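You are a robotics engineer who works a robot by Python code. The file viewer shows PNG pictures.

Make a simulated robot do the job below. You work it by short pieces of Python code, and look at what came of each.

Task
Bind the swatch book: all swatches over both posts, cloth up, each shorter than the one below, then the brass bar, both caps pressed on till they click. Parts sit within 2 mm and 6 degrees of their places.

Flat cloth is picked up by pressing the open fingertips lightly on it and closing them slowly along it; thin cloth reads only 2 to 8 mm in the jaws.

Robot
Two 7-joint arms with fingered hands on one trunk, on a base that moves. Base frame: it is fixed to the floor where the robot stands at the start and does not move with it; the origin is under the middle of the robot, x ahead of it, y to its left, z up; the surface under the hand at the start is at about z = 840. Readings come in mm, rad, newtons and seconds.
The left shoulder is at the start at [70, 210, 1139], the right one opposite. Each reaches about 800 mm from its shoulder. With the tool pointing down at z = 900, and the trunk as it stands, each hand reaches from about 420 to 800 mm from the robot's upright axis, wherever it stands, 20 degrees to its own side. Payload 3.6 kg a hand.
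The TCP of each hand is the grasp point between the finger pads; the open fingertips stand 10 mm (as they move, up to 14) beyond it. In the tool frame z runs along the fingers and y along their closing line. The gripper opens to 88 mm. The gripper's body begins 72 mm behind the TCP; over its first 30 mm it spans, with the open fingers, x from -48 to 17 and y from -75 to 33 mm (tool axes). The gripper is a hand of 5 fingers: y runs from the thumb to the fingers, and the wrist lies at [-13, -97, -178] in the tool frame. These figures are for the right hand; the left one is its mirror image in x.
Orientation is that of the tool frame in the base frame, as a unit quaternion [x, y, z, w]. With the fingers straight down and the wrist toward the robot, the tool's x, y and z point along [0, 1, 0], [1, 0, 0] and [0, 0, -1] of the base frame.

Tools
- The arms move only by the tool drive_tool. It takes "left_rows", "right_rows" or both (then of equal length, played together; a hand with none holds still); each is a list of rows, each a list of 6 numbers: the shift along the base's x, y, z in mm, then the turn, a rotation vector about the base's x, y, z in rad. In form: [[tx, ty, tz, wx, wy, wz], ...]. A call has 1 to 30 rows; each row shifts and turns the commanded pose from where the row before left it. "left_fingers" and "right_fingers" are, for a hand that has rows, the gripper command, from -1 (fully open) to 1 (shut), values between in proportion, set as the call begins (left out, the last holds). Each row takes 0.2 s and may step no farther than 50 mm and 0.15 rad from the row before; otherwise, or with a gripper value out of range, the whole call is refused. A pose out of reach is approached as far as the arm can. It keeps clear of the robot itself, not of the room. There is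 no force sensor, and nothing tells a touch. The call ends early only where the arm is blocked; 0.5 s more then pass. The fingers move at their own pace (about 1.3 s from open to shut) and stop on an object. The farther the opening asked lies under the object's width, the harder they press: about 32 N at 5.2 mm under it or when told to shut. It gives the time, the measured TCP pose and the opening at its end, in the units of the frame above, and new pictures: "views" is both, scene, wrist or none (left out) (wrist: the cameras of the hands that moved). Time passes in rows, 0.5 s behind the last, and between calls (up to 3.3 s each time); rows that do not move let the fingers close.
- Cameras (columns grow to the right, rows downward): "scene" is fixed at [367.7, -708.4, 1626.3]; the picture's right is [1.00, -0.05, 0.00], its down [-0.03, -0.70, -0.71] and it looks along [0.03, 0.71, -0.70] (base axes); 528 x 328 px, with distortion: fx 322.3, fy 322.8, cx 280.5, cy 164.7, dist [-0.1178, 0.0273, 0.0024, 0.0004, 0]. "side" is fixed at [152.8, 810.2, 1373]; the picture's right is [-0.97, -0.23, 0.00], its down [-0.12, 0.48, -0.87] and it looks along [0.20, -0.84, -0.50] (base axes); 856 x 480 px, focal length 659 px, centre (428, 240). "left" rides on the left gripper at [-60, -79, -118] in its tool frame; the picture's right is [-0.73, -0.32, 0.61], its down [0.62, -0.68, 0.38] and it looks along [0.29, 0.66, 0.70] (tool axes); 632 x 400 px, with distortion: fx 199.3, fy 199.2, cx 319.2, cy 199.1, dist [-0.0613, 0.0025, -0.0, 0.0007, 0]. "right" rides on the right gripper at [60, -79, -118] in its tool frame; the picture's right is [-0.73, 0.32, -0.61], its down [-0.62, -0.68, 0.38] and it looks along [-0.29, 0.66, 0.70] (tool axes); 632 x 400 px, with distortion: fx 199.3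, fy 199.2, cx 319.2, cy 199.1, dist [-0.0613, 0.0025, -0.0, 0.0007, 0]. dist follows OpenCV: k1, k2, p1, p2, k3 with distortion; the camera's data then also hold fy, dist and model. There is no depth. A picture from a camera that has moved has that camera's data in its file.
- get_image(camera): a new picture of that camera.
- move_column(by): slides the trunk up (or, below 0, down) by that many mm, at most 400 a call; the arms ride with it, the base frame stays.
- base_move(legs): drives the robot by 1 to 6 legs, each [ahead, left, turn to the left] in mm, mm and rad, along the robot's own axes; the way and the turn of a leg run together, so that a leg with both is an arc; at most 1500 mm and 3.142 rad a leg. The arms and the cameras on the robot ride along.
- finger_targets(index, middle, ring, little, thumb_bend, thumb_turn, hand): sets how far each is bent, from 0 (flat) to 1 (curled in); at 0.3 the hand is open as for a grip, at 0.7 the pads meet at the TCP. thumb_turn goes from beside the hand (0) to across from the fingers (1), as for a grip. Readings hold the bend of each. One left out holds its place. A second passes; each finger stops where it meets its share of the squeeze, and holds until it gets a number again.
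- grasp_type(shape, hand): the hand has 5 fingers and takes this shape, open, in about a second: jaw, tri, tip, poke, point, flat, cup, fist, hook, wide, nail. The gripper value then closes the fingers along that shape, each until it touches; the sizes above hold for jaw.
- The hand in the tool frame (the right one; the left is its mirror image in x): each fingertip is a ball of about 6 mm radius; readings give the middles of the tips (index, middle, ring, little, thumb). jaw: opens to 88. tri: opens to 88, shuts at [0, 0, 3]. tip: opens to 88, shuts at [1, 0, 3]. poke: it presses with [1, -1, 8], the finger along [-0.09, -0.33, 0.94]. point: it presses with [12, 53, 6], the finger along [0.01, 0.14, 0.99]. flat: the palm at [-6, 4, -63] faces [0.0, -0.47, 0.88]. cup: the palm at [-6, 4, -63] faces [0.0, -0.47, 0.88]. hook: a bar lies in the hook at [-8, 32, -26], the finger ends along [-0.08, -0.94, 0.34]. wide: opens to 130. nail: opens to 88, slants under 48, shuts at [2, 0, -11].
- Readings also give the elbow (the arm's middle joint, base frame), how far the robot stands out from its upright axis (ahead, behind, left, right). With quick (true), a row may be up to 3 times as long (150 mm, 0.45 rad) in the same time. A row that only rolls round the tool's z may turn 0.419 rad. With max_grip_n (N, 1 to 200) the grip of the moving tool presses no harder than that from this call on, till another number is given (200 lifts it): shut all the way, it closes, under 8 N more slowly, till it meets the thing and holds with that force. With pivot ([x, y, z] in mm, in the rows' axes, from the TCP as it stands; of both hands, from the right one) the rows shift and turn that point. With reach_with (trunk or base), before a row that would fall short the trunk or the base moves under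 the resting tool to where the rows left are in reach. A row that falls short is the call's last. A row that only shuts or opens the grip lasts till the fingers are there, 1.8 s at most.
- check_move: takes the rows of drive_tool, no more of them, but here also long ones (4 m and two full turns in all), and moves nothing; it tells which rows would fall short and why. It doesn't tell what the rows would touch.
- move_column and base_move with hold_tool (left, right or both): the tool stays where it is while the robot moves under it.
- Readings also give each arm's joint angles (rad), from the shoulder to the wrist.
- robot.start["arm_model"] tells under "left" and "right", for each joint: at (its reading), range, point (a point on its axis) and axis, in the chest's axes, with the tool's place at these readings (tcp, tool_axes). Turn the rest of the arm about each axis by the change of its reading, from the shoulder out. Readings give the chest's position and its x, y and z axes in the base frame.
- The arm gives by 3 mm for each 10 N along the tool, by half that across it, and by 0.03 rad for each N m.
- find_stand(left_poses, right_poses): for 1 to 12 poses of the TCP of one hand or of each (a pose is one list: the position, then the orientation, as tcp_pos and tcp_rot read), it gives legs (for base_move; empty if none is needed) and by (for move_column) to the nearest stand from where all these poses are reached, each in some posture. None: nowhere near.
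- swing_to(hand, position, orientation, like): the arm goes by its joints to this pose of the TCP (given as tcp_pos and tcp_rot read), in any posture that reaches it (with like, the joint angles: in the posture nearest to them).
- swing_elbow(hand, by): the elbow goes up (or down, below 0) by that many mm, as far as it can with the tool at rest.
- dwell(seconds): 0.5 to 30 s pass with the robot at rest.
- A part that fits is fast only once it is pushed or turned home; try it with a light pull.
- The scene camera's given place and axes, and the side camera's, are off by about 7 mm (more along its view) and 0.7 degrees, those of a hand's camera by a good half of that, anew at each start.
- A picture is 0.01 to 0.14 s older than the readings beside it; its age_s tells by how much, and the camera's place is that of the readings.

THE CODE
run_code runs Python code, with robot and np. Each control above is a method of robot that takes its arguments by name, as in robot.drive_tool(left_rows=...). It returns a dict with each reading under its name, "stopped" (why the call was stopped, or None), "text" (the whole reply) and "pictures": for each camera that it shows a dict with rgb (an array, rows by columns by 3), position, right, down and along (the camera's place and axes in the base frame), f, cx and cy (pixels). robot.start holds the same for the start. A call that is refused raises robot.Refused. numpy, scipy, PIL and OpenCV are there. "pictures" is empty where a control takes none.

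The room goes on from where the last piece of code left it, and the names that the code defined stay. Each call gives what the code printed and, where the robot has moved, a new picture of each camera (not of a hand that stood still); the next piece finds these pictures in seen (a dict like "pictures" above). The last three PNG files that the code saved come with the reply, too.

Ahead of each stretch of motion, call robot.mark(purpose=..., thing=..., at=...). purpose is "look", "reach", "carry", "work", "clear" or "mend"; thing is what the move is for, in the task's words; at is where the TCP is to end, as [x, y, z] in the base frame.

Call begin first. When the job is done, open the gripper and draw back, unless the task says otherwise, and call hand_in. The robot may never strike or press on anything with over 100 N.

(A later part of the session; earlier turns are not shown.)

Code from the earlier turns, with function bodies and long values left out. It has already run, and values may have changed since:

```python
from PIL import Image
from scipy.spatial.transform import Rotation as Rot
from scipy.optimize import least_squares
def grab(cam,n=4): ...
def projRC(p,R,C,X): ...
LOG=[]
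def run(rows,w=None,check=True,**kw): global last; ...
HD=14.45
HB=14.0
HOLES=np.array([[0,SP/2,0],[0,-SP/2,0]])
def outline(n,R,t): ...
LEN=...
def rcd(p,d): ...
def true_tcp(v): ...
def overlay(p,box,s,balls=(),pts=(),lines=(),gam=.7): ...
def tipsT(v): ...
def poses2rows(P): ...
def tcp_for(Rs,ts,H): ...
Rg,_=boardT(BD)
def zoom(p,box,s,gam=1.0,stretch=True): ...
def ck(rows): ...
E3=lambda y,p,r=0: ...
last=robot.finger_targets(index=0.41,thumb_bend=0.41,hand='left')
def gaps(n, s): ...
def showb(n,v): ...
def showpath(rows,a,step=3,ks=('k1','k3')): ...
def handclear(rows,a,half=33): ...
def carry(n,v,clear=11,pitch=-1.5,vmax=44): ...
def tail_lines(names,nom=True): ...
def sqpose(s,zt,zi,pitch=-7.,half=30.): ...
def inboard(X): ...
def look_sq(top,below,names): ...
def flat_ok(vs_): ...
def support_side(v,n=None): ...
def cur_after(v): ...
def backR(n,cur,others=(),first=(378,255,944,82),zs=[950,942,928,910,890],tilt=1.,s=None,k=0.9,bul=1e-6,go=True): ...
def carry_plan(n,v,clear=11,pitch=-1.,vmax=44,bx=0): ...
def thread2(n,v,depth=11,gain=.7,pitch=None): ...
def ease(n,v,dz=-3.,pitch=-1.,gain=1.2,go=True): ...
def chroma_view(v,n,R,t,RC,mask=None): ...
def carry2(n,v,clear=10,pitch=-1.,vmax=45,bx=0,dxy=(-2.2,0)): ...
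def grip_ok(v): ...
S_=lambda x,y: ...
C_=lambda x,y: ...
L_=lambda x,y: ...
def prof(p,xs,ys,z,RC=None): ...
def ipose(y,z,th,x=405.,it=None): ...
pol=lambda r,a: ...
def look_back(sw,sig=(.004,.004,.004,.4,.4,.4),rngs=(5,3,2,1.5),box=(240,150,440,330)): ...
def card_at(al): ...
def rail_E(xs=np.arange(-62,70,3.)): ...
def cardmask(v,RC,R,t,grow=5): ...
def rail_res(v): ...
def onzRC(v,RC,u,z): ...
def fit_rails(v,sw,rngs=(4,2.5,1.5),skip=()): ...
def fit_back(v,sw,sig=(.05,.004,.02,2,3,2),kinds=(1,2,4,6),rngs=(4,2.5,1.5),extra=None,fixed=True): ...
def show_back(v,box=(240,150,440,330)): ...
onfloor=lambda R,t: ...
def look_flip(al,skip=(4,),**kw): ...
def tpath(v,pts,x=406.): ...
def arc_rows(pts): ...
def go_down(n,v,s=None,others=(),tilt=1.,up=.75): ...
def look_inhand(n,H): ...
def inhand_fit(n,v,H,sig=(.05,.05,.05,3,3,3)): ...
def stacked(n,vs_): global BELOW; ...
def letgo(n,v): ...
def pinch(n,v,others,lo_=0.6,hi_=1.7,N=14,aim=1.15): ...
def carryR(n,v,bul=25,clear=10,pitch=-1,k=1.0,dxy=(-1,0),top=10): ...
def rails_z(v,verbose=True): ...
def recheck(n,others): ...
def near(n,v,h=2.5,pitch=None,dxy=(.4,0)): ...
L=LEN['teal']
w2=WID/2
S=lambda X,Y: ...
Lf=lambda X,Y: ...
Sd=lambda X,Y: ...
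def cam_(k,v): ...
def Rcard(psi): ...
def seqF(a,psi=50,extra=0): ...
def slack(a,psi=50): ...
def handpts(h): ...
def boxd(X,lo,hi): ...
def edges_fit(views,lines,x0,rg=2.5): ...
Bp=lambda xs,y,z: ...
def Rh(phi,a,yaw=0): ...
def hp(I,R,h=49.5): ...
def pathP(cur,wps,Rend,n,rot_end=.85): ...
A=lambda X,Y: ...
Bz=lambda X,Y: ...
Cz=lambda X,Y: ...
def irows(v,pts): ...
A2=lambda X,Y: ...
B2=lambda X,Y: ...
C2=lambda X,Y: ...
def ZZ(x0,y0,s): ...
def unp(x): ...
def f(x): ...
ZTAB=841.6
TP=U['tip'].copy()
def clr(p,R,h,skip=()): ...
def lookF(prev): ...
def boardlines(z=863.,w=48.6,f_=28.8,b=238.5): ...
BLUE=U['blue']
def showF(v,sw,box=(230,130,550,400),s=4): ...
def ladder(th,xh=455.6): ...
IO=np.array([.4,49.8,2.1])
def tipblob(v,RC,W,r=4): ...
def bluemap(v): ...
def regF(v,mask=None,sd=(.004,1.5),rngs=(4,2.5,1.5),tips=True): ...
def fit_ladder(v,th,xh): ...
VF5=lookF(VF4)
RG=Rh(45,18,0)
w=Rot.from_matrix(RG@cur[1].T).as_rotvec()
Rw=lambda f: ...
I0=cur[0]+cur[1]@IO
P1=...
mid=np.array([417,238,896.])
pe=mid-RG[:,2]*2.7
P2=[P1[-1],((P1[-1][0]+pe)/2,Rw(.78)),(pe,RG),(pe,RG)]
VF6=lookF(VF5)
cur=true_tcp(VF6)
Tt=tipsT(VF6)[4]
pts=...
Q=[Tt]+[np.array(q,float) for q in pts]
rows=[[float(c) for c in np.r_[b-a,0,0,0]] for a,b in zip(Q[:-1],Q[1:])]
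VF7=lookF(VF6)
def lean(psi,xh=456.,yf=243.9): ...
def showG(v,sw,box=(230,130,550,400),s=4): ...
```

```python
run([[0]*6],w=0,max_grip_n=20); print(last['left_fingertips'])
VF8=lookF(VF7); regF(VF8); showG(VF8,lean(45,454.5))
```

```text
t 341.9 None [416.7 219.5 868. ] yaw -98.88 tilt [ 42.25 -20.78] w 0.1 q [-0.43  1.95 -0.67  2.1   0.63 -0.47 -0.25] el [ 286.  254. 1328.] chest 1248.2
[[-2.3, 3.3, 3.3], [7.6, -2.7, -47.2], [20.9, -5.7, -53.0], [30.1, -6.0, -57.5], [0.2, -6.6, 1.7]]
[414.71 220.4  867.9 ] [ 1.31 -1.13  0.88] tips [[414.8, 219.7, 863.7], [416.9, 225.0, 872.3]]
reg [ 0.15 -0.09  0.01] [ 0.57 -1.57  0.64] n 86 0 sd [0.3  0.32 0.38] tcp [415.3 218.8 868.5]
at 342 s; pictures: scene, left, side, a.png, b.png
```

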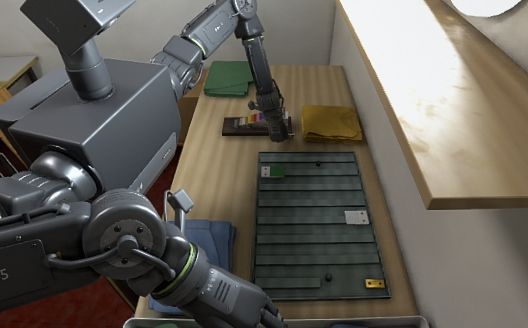

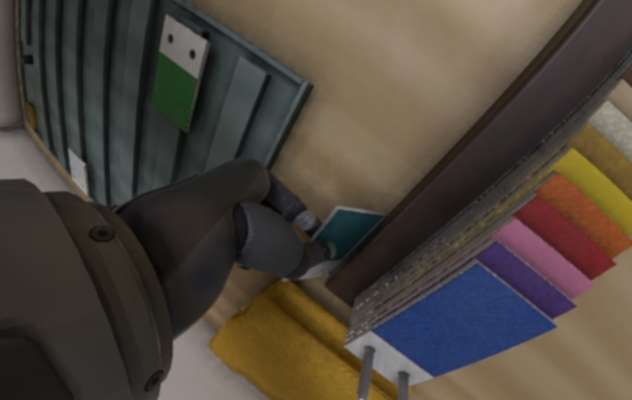

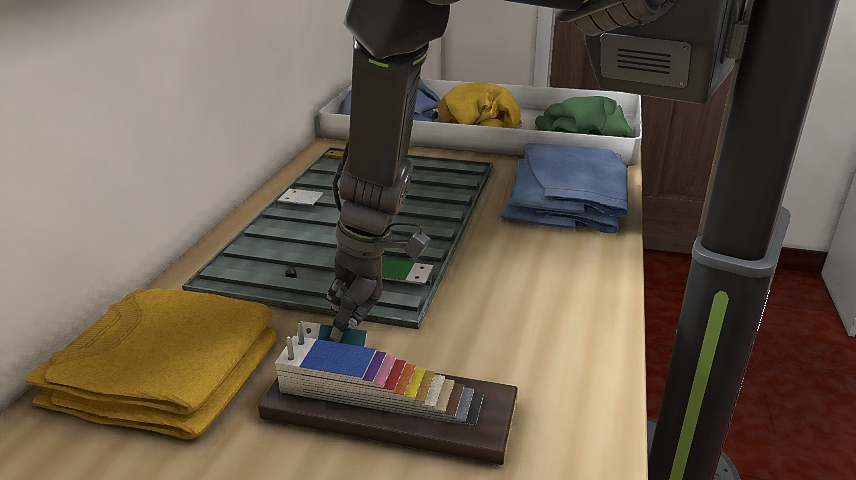

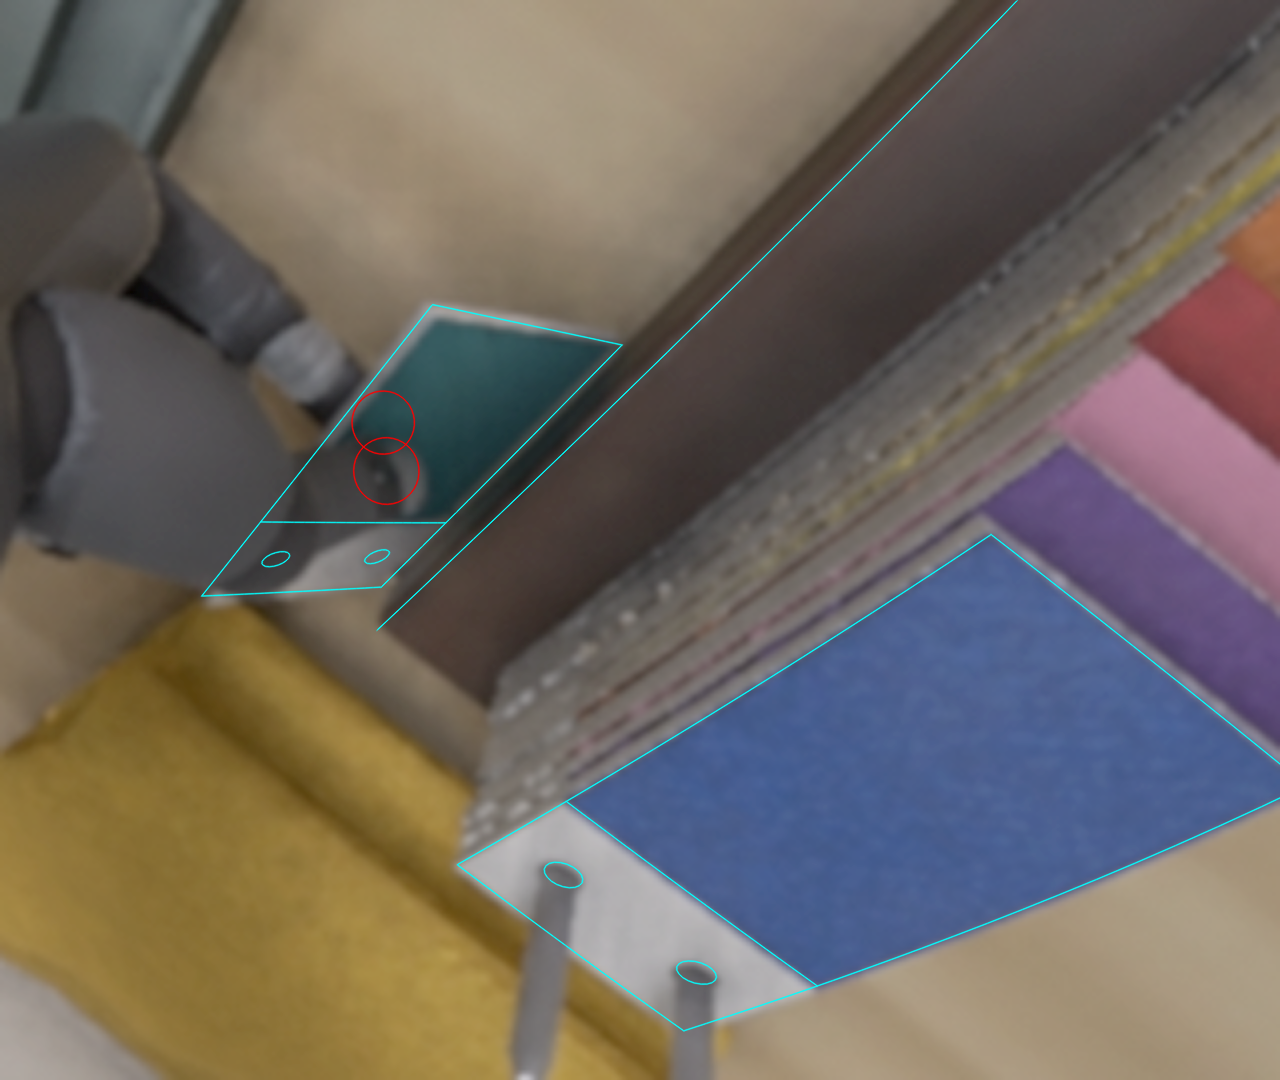

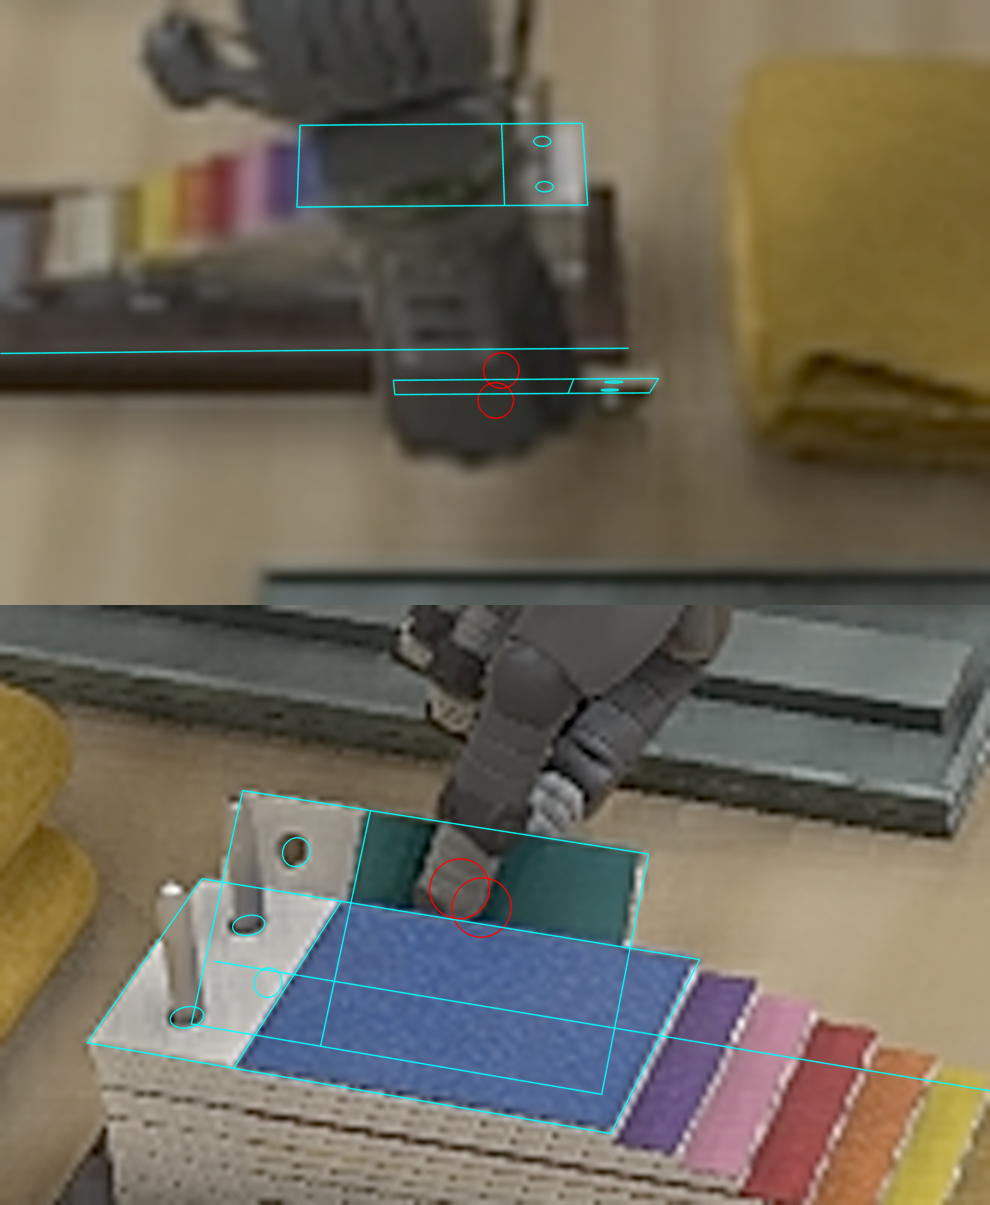

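```python
cur=true_tcp(VF8); Rs,ts=lean(47,455); ts=ts+[0,.5,.3]; HF=(cur[1].T@Rs,cur[1].T@(ts-cur[0])); print('tcp in card',(cur[0]-ts)@Rs)
AIMF=TP[:2].copy(); ZT2=934.3
def goalF(H,z,pitch=0,roll=0,dxy=(0,0),dyaw=0):
    Rw=Rot.from_euler('z',dyaw,degrees=True).as_matrix()@Rg@Rot.from_euler('y',-pitch,degrees=True).as_matrix()@Rot.from_euler('x',roll,degrees=True).as_matrix()
    return tcp_for(Rw,np.array([AIMF[0]+dxy[0],AIMF[1]+dxy[1],z])+Rw[:,2]*1.75*[1,1,0],H)
g=goalF(HF,ZT2+3.5+18); print(g[0])
P=pathP(cur,[cur[0]+[-1,-4,14],(408,216,925),(400,240,955),g[0]],g[1],11,.75); rows=poses2rows(P)
def cardclr(p,R,H,n='teal'):
    Rs=R@H[0]; ts=R@H[1]+p; X=np.array([[x,y,-3.5] for x in np.linspace(HD-LEN[n],HD,10) for y in np.linspace(-w2,w2,7)])@Rs.T+ts; Q=(X-[TP[0],TP[1],0])@Rg
    return [round(float(d.min()),1) for d in (boxd(Q,(-238.5,-48.6,800),(28.8,48.6,863.)),boxd(Q,(-200,-25,800),(HD,25,905.6)),boxd(Q,(-3,-16,800),(3,16,ZT2)))]
for p,R in P: print(p.round(),cardclr(p,R,HF),clr(p,R,6)[:2])
print(np.abs(np.array(rows)[:,3:]).max(),ck(rows+[[0,0,-30,0,0,0],[0,-40,0,0,0,0]]))
```

```text
tcp in card [-39.18 -12.74  -4.05]
[393.86 283.95 951.75]
[415. 219. 869.] [3.2, 26.8, 35.8] [('index-table', 14.7), ('thumb-board', 17.8)]
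[415. 216. 876.] [3.4, 27.0, 36.0] [('index-table', 21.6), ('thumb-board', 23.8)]
[413. 215. 890.] [6.6, 26.0, 35.0] [('index-board', 33.6), ('thumb-board', 34.9)]
[411. 215. 906.] [24.6, 23.8, 32.9] [('index-board', 42.6), ('index-tray', 43.0)]
[409. 216. 920.] [42.5, 21.7, 30.7] [('thumb-stack', 48.1), ('index-stack', 49.8)]
[406. 218. 934.] [59.8, 24.7, 26.7] [('index-stack', 50.3), ('thumb-stack', 52.8)]
[403. 228. 948.] [77.6, 35.8, 17.6] [('index-stack', 49.3), ('index-post', 52.5)]
[400. 240. 955.] [88.0, 45.4, 17.1] [('index-post', 45.6), ('index-stack', 46.2)]
[398. 252. 955.] [91.5, 48.9, 20.2] [('index-post', 38.5), ('index-stack', 40.0)]
[396. 267. 954.] [91.6, 49.0, 20.3] [('index-stack', 32.1), ('index-post', 33.2)]
[394. 278. 953.] [90.3, 47.7, 19.0] [('curl-stack', 23.9), ('index-stack', 24.2)]
[394. 284. 952.] [89.3, 46.7, 18.1] [('curl-stack', 18.5), ('index-stack', 19.8)]
0.09940780157081681 left hand would fall short: row 13 (row 13: joint 1, 6 at its end (1 is at the shoulder); short by 11.0 mm and 0.0 rad; another posture of the arm reaches the last pose; with reach_with the robot looks for a place from which the rows are in reach)
at 342 s; pictures: scene, side
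```

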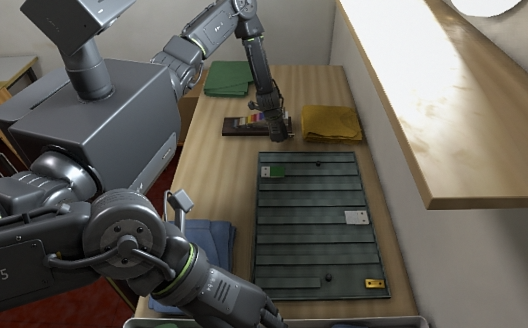

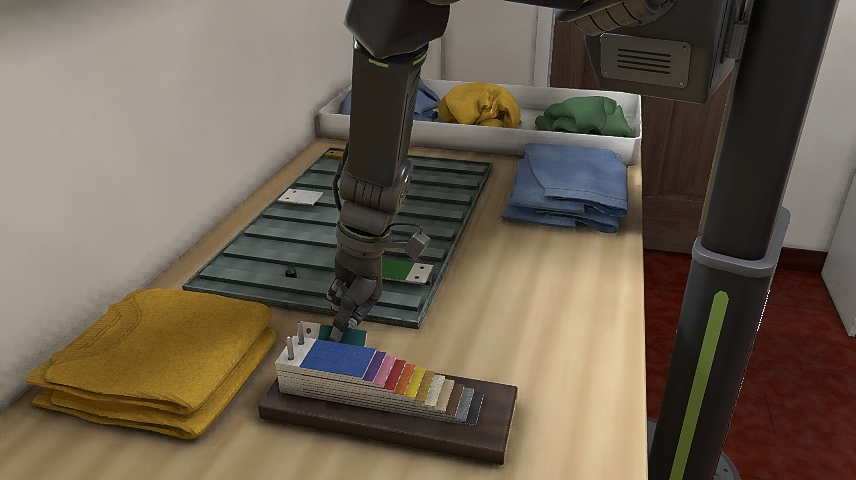

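```python
P=pathP(cur,[cur[0]+[-1,-8,13],(408,210,925),(400,238,955),g[0]],g[1],11,.75); rows=poses2rows(P)
print([cardclr(p,R,HF) for p,R in P[:5]])
for z in (930,926,922): print(z,clr(np.r_[g[0][:2],z],g[1],3.5))
for back in ([0,-25,0,0,0,0],[0,-30,0,0,0,0],[0,-30,0,-.15,0,0],[8,-30,0,0,0,0],[0,-30,0,0,0,.15]):
    print(back,ck(rows+[[0,0,-28,0,0,0],back])[:120])
```

```text
[[3.2, 26.8, 35.8], [5.9, 29.5, 38.5], [8.5, 30.4, 39.4], [24.9, 28.9, 37.9], [43.3, 27.4, 36.4]]
930 [('index-stack', 4.7), ('curl-stack', 10.3), ('thumb-stack', 22.0), ('index-board', 26.2)]
926 [('index-stack', 1.5), ('curl-stack', 8.4), ('thumb-stack', 18.0), ('index-board', 22.3)]
922 [('index-stack', -2.2), ('curl-stack', 7.1), ('thumb-stack', 14.0), ('index-board', 18.3)]
[0, -25, 0, 0, 0, 0] OK
[0, -30, 0, 0, 0, 0] OK
[0, -30, 0, -0.15, 0, 0] OK
[8, -30, 0, 0, 0, 0] OK
[0, -30, 0, 0, 0, 0.15] OK
at 342 s; pictures: scene, side
```

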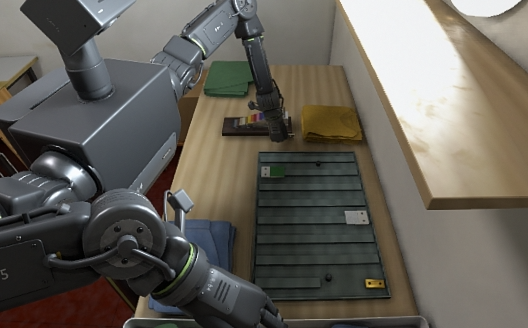

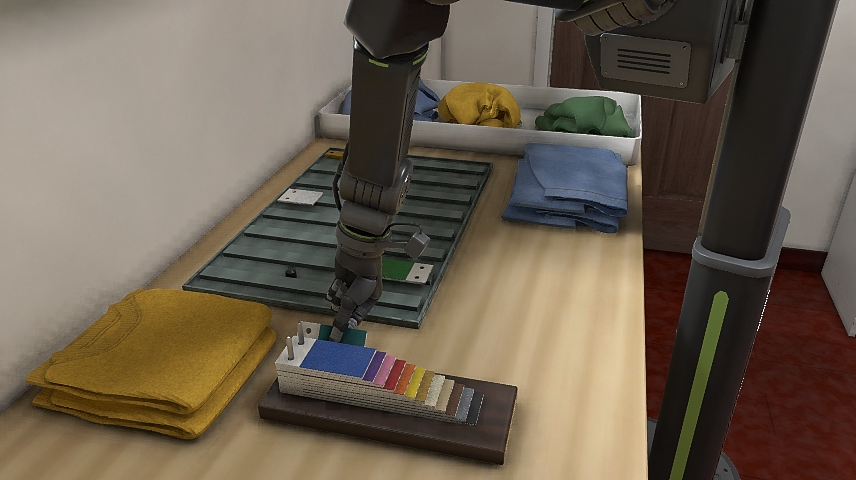

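```python
robot.mark(purpose='carry',thing='teal swatch',at=[float(x) for x in g[0]])
run(rows); print(last['left_fingertips'])
VF9=lookF(VF8)
def showT(v,sw,box=(250,130,520,360),s=5):
    T=tipsT(v)[[0,4]]; ln=outline('teal',*sw)+outline('blue',*BLUE); ps=[np.linspace(np.r_[(TP+Rg@h)[:2],905.6],TP+Rg@h,4) for h in HOLES]
    Image.fromarray(overlay(v,box,s,[(X,6) for X in T[1:]],lines=ln+ps)).save('a.png')
    Image.fromarray(overlay(v['vs'],(262,285,392,385),11,[(X,6) for X in T],lines=ln)).save('b.png')
p,R=true_tcp(VF9); showT(VF9,(R@HF[0],R@HF[1]+p))
```

```text
t 344.6 None [395.6 285.8 950.5] yaw -109.92 tilt [ 86.08 -30.15] w 0.1 q [-0.97  2.21 -0.33  2.22  0.6  -1.28  0.03] el [ 366.  183. 1327.] chest 1250.8
[[-5.6, -18.0, -7.4], [7.1, -1.0, -50.0], [21.5, -3.6, -55.5], [30.5, -5.2, -58.7], [-1.4, 15.4, -7.6]]
[395.91 285.7  950.29] [ 0.13 -0.73  0.93] tips [[388.3, 279.3, 969.1], [392.2, 278.7, 935.6]]
at 345 s; pictures: scene, left, side, a.png, b.png
```

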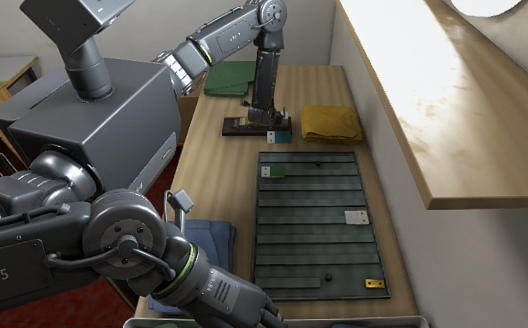

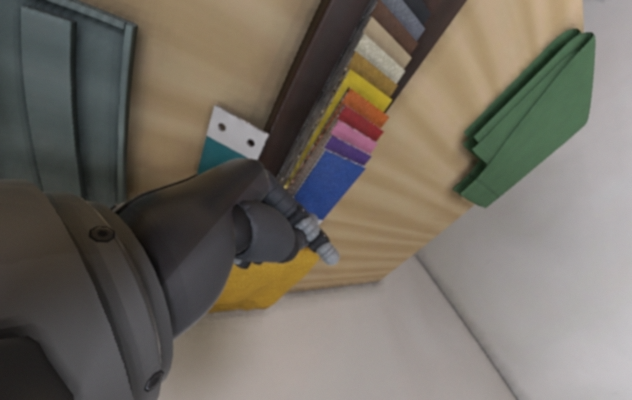

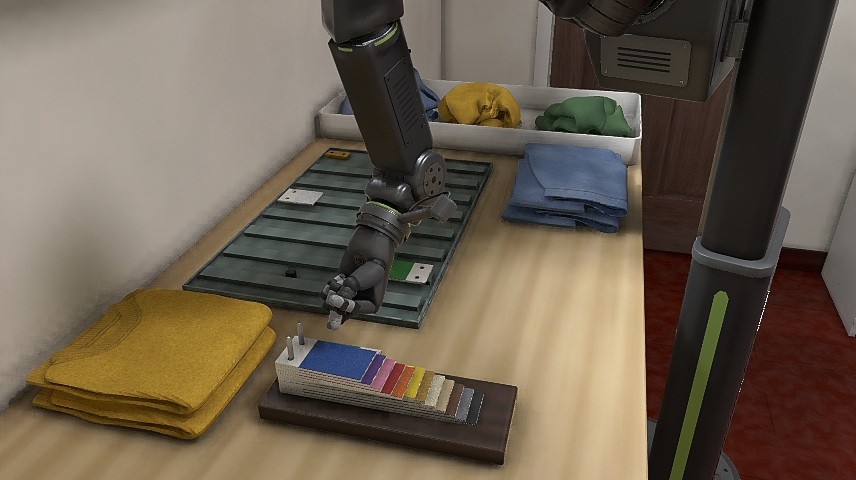

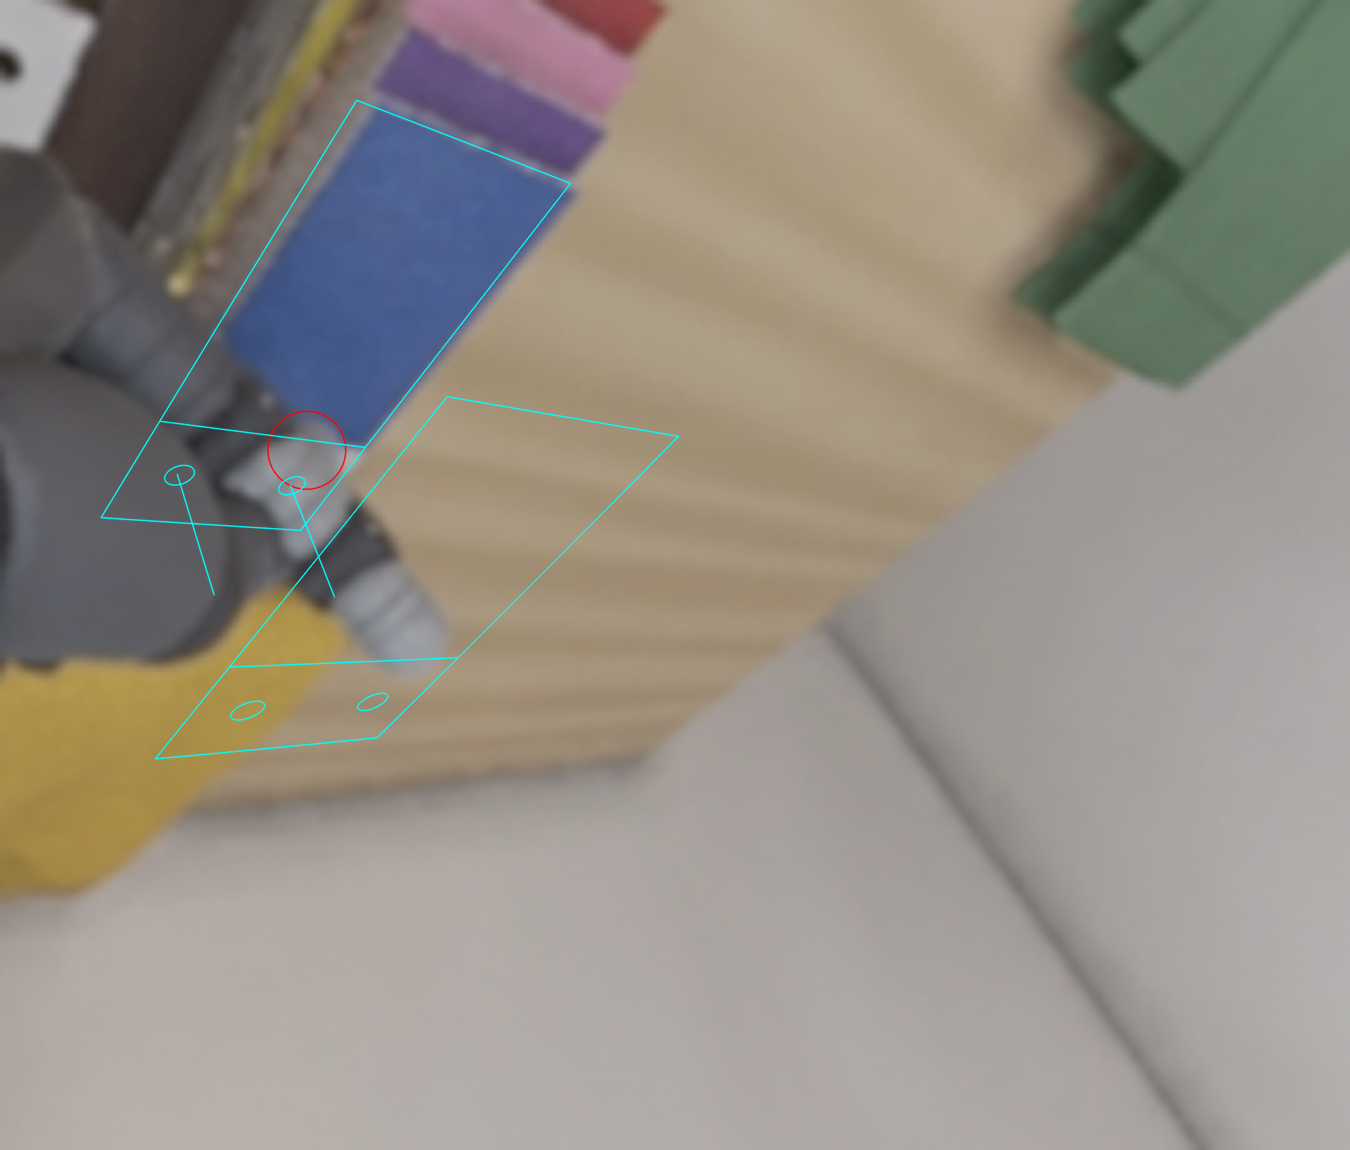

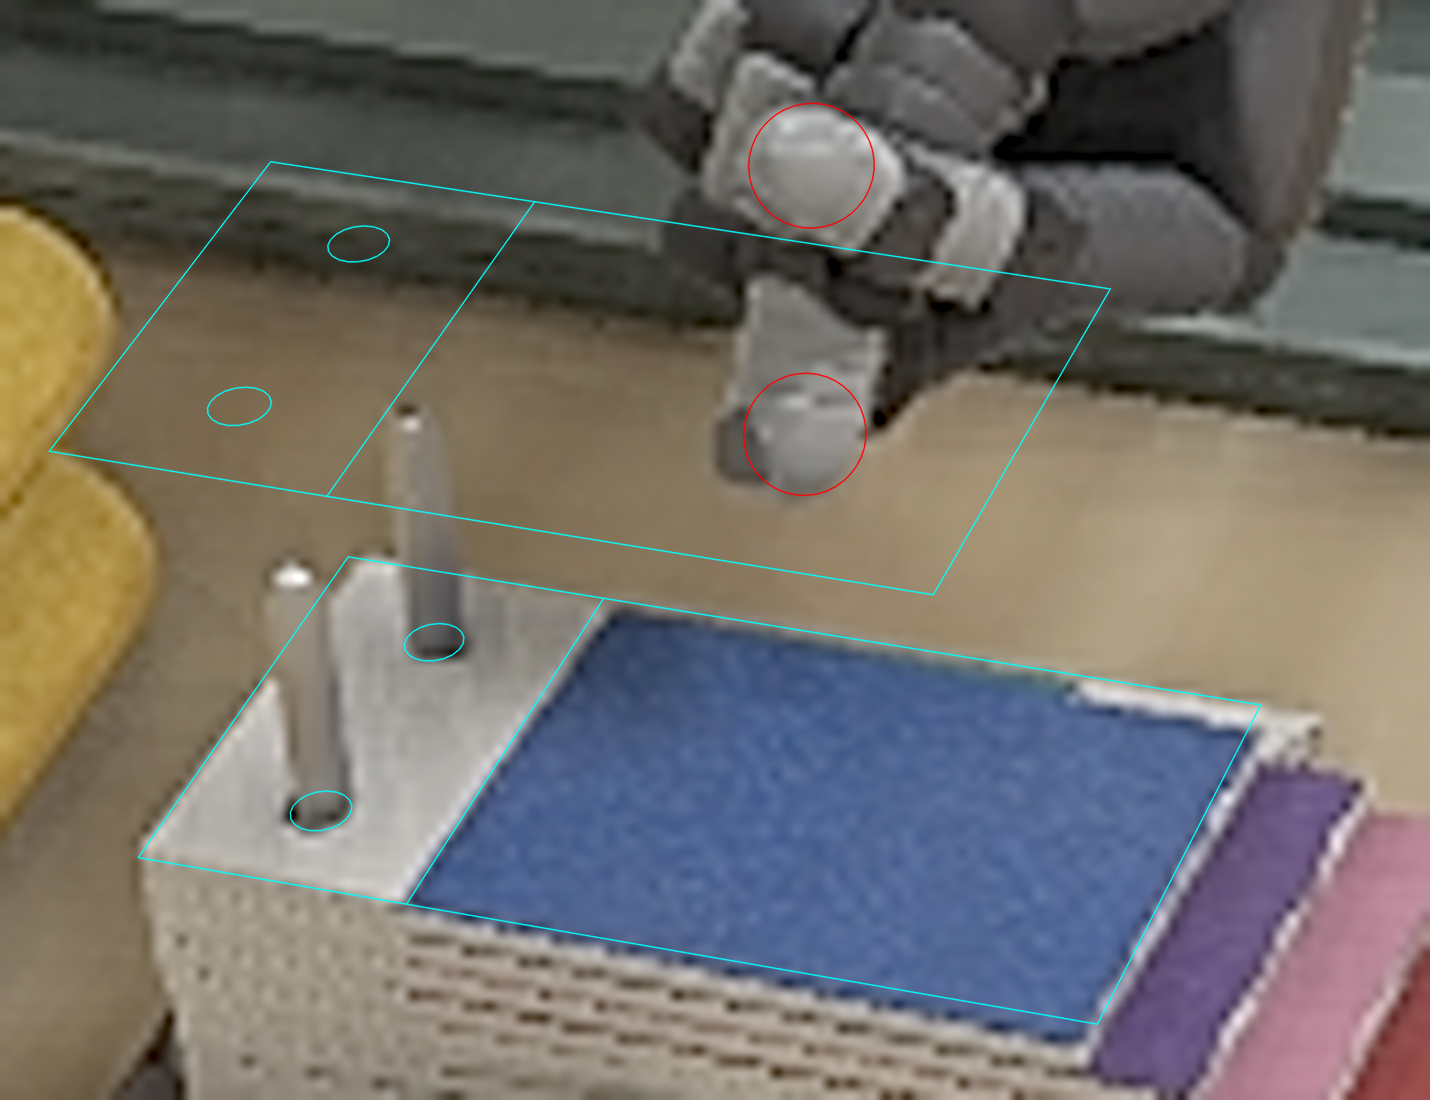

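```python
VF9['vc']=grab('scene',10)
Image.fromarray(zoom(VF9,(180,90,300,190),11,.9)).save('a.png')
Image.fromarray(zoom(VF9['vc'],(255,115,305,155),22,.9)).save('b.png')
Image.fromarray(zoom(VF9,(270,0,450,225),6,.9)).save('c.png')
for r in LOG:
    if r['left_gripper_width']<8: print(r['t'],r['left_gripper_width'],np.array(r['left_fingertips'])[[0,4]].tolist(),r['left_shape'])
```

```text
87.7 0.1 [[-5.0, 4.0, 3.5], [-1.3, -6.5, 1.9]] jaw
91.9 0.1 [[-6.3, 3.3, 4.0], [-1.3, -6.5, 1.9]] jaw
93.4 0.1 [[-5.1, 3.4, 4.1], [-1.3, -6.5, 1.9]] jaw
94.9 0.1 [[-5.1, 3.4, 4.1], [-1.3, -6.5, 1.9]] jaw
341.9 0.1 [[-2.3, 3.3, 3.3], [0.2, -6.6, 1.7]] tip
344.6 0.1 [[-5.6, -18.0, -7.4], [-1.4, 15.4, -7.6]] tip
at 345 s; pictures: a.png, b.png, c.png
```

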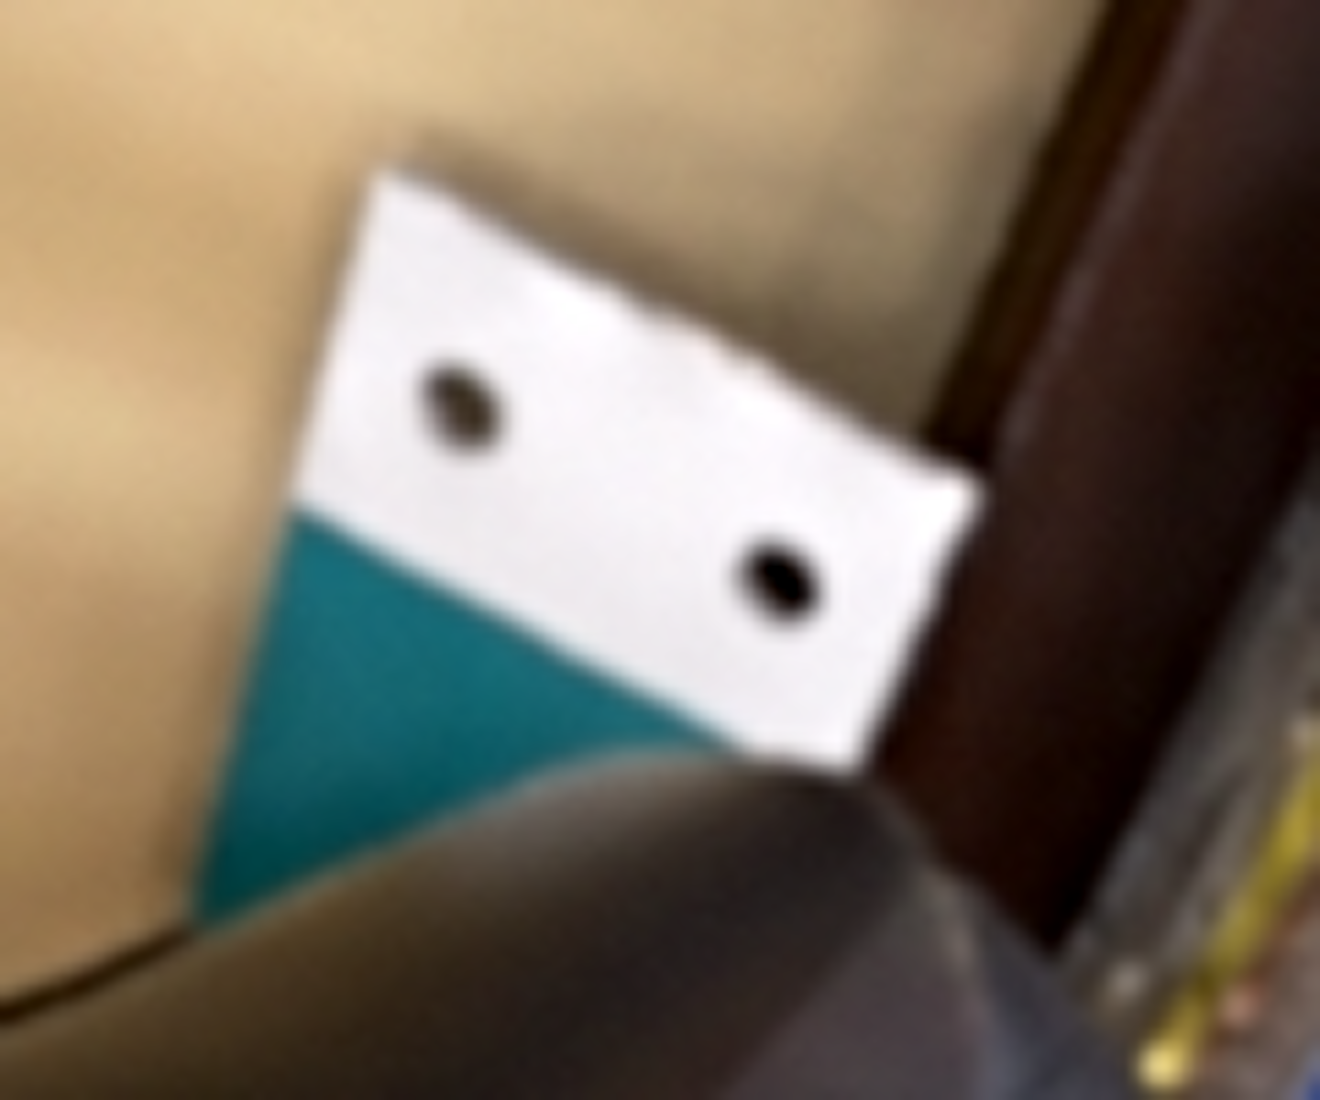

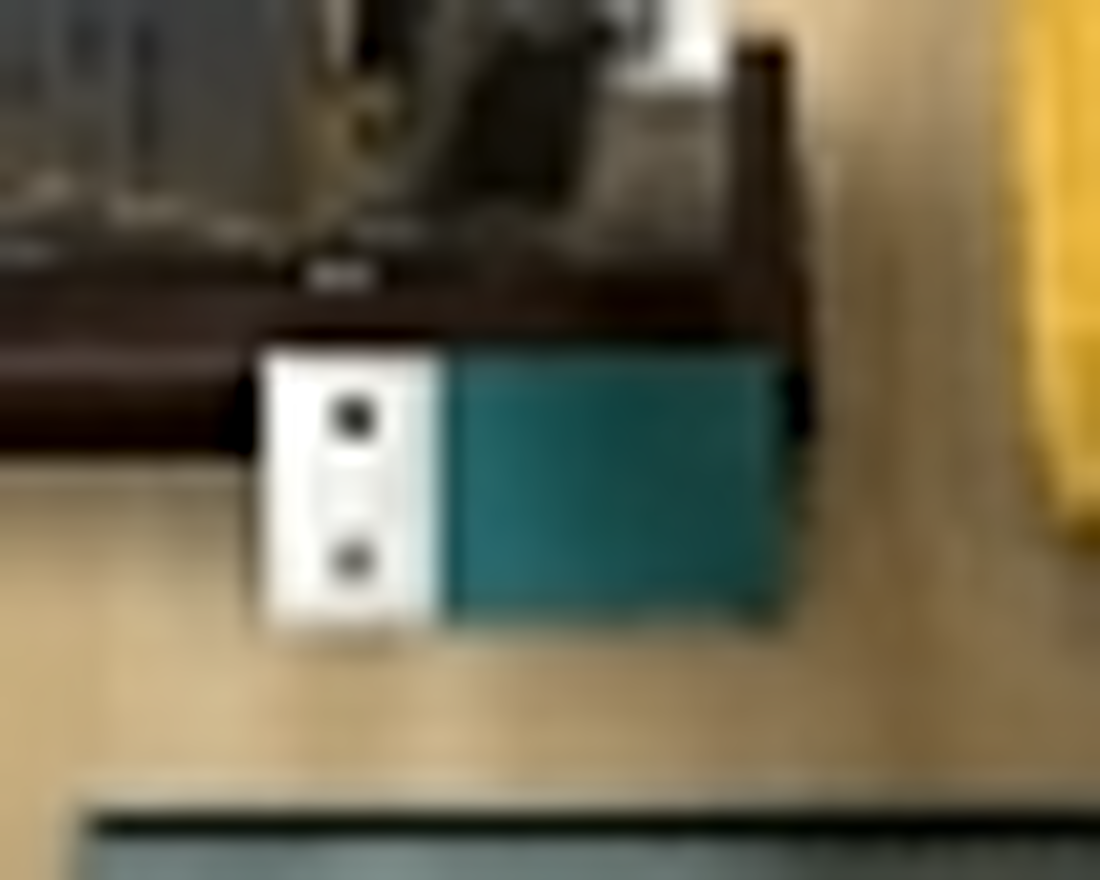

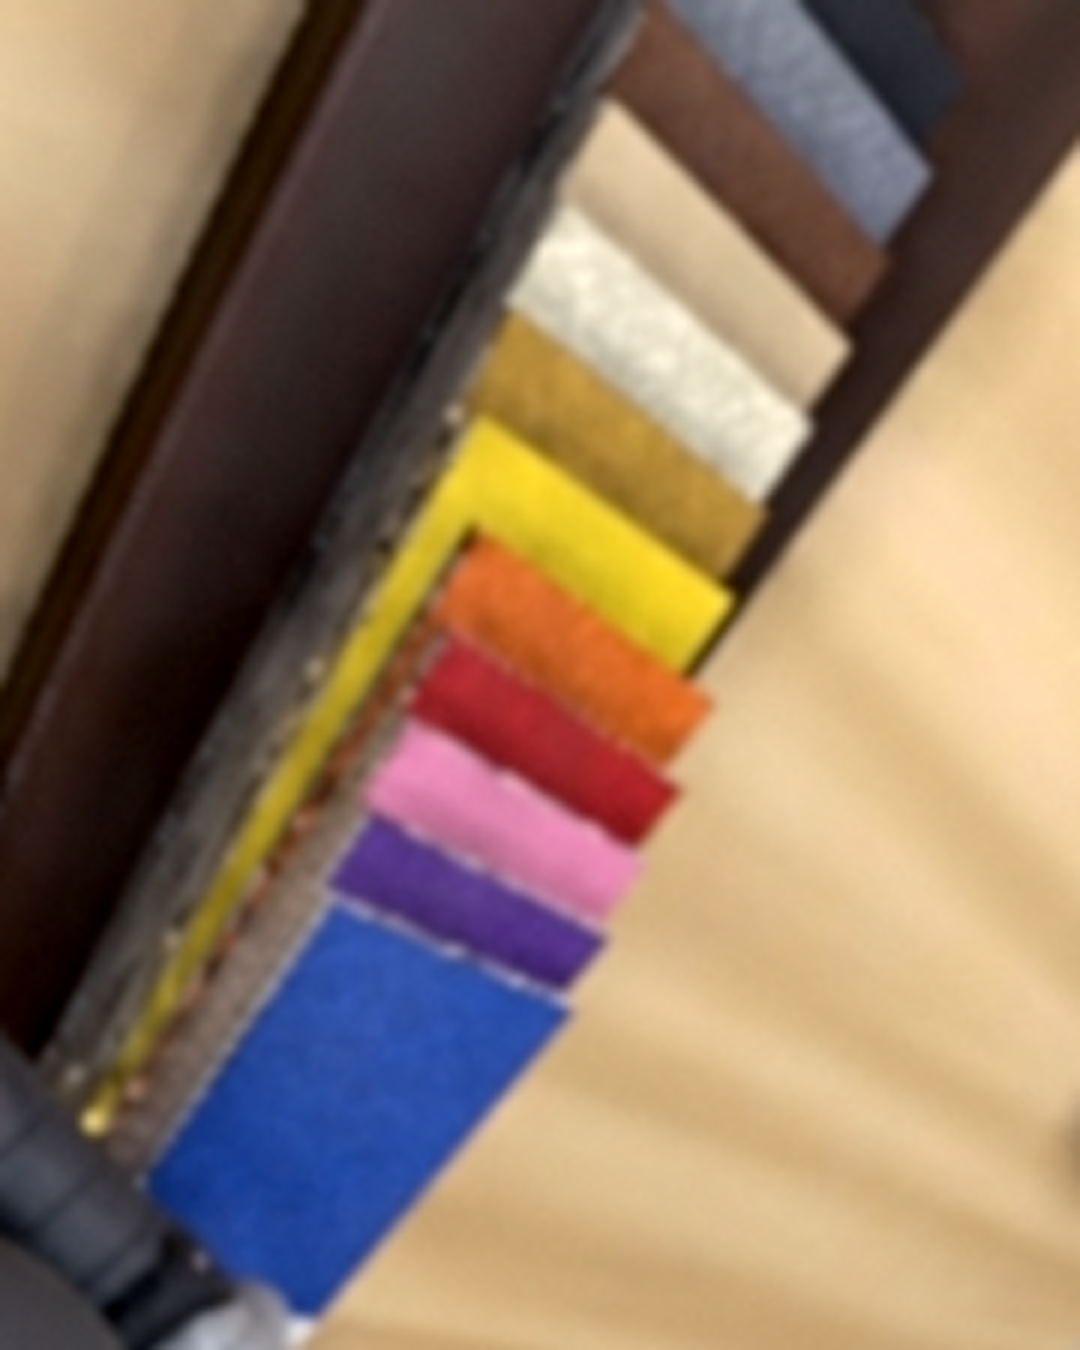

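```python
A9=ZZ(180,90,11); C9=ZZ(255,115,22)
ob=[('l',HOLES[0],A9(461,408),.3),('l',HOLES[1],A9(779,579),.3),('l',(-HB,w2,0),A9(291,503),.5),('l',(HD,w2,0),A9(374,172),.7),('l',(HD,-w2,0),A9(985,484),.7),
    ('c',HOLES[0],C9(352,559),.4),('c',HOLES[1],C9(352,417),.4),('c',(HD,w2,0),C9(260,622),.7),('c',(HD,-w2,0),C9(260,348),.7),('c',(HD-L,w2,0),C9(790,622),.8),('c',(HD-L,-w2,0),C9(782,348),.8)]
d0=VF9['d'].copy()
def f(x):
    R=E3(*x[:3]); t=x[3:6]; r=[(x[6:]-d0)/np.r_[[.004]*3,[1.3]*3]]
    for k,X,u,s in ob:
        p,RC=(VF9,rcd(VF9,x[6:])) if k=='l' else cam_(k,VF9); r.append((projRC(p,*RC,R@np.array(X,float)+t)-u)/s)
    for X in ([HD,w2,-3.5],[HD-L,w2,-3.5]): r.append([((R@X+t)[2]-ZTAB)/.5])
    for xx in (-50,20): E_=np.r_[TP[:2],0]+Rg@[xx,-48.6,863]; r.append([((E_-t)@R[:,2]+3.5)/.4])
    return np.concatenate(r)
so=least_squares(f,np.r_[179,0,-27,385,228,856,d0],loss='soft_l1'); x=so.x; print(x[:6],x[9:],np.abs(so.fun).max()); TF=(E3(*x[:3]),x[3:6]); VF9['d']=x[6:]; R,t=TF
for nm,X in dict(head_lo=(HD,w2,-3.5),tail_lo=(HD-L,w2,-3.5),head_hi=(HD,-w2,-3.5),tail_hi=(HD-L,-w2,-3.5)).items(): print(nm,R@np.array(X)+t)
Image.fromarray(overlay(VF9,(150,0,450,260),4,lines=outline('teal',*TF)+boardlines()+outline('blue',*BLUE))).save('a.png')
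for i,r in enumerate(LOG):
    if 80<r['t']<104: print(r['t'],r['left_shape'],r['left_gripper_width'],r['left_tcp_pos'],np.round(np.array(r['left_fingertips']),0).tolist())
```

```text
[179.57  -0.19 -26.67 380.22 225.27 855.46] [-0.09 -0.34  1.32] 1.4441706252970172
head_lo [365.67 205.32 841.42]
tail_lo [454.47 204.66 841.72]
head_hi [365.92 248.57 863.15]
tail_hi [454.72 247.91 863.45]
80.8 tip 26.8 [438.6, 298.2, 930.0] [[0.0, 20.0, 3.0], [6.0, -2.0, -48.0], [21.0, -4.0, -55.0], [31.0, -5.0, -59.0], [2.0, -11.0, 1.0]]
82.7 tip 63.0 [345.9, 331.6, 948.7] [[-0.0, 36.0, 3.0], [7.0, -3.0, -40.0], [21.0, -6.0, -46.0], [30.0, -7.0, -51.0], [0.0, -37.0, 4.0]]
83.6 jaw 82.6 [346.0, 331.3, 948.7] [[-4.0, 50.0, 2.0], [9.0, 46.0, 5.0], [22.0, 44.0, 2.0], [36.0, 39.0, -12.0], [0.0, -50.0, 1.0]]
84.9 jaw 54.2 [355.9, 326.6, 904.3] [[-5.0, 33.0, 4.0], [8.0, 33.0, 3.0], [23.0, 35.0, 1.0], [36.0, 34.0, -10.0], [-0.0, -33.0, 3.0]]
87.7 jaw 0.1 [355.9, 326.2, 904.5] [[-5.0, 4.0, 4.0], [9.0, 2.0, 1.0], [23.0, 2.0, 1.0], [35.0, 0.0, -12.0], [-1.0, -6.0, 2.0]]
91.9 jaw 0.1 [561.2, 30.0, 896.0] [[-6.0, 3.0, 4.0], [8.0, 2.0, 2.0], [24.0, 0.0, -1.0], [35.0, 0.0, -12.0], [-1.0, -6.0, 2.0]]
93.4 jaw 0.1 [560.5, 31.4, 896.6] [[-5.0, 3.0, 4.0], [8.0, 2.0, 2.0], [24.0, 0.0, -1.0], [35.0, 0.0, -12.0], [-1.0, -6.0, 2.0]]
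94.9 jaw 0.1 [558.0, 32.3, 875.6] [[-5.0, 3.0, 4.0], [8.0, 2.0, 2.0], [24.0, 0.0, -1.0], [35.0, 0.0, -12.0], [-1.0, -6.0, 2.0]]
98.8 jaw 9.9 [564.3, 32.3, 901.5] [[-5.0, 12.0, 4.0], [10.0, 11.0, 3.0], [23.0, 13.0, -0.0], [36.0, 14.0, -11.0], [0.0, -12.0, 2.0]]
99.7 tip 77.4 [564.2, 32.4, 901.4] [[-1.0, 49.0, 3.0], [8.0, -3.0, -40.0], [21.0, -7.0, -42.0], [30.0, -7.0, -47.0], [-0.0, -50.0, 1.0]]
at 345 s; pictures: a.png
```

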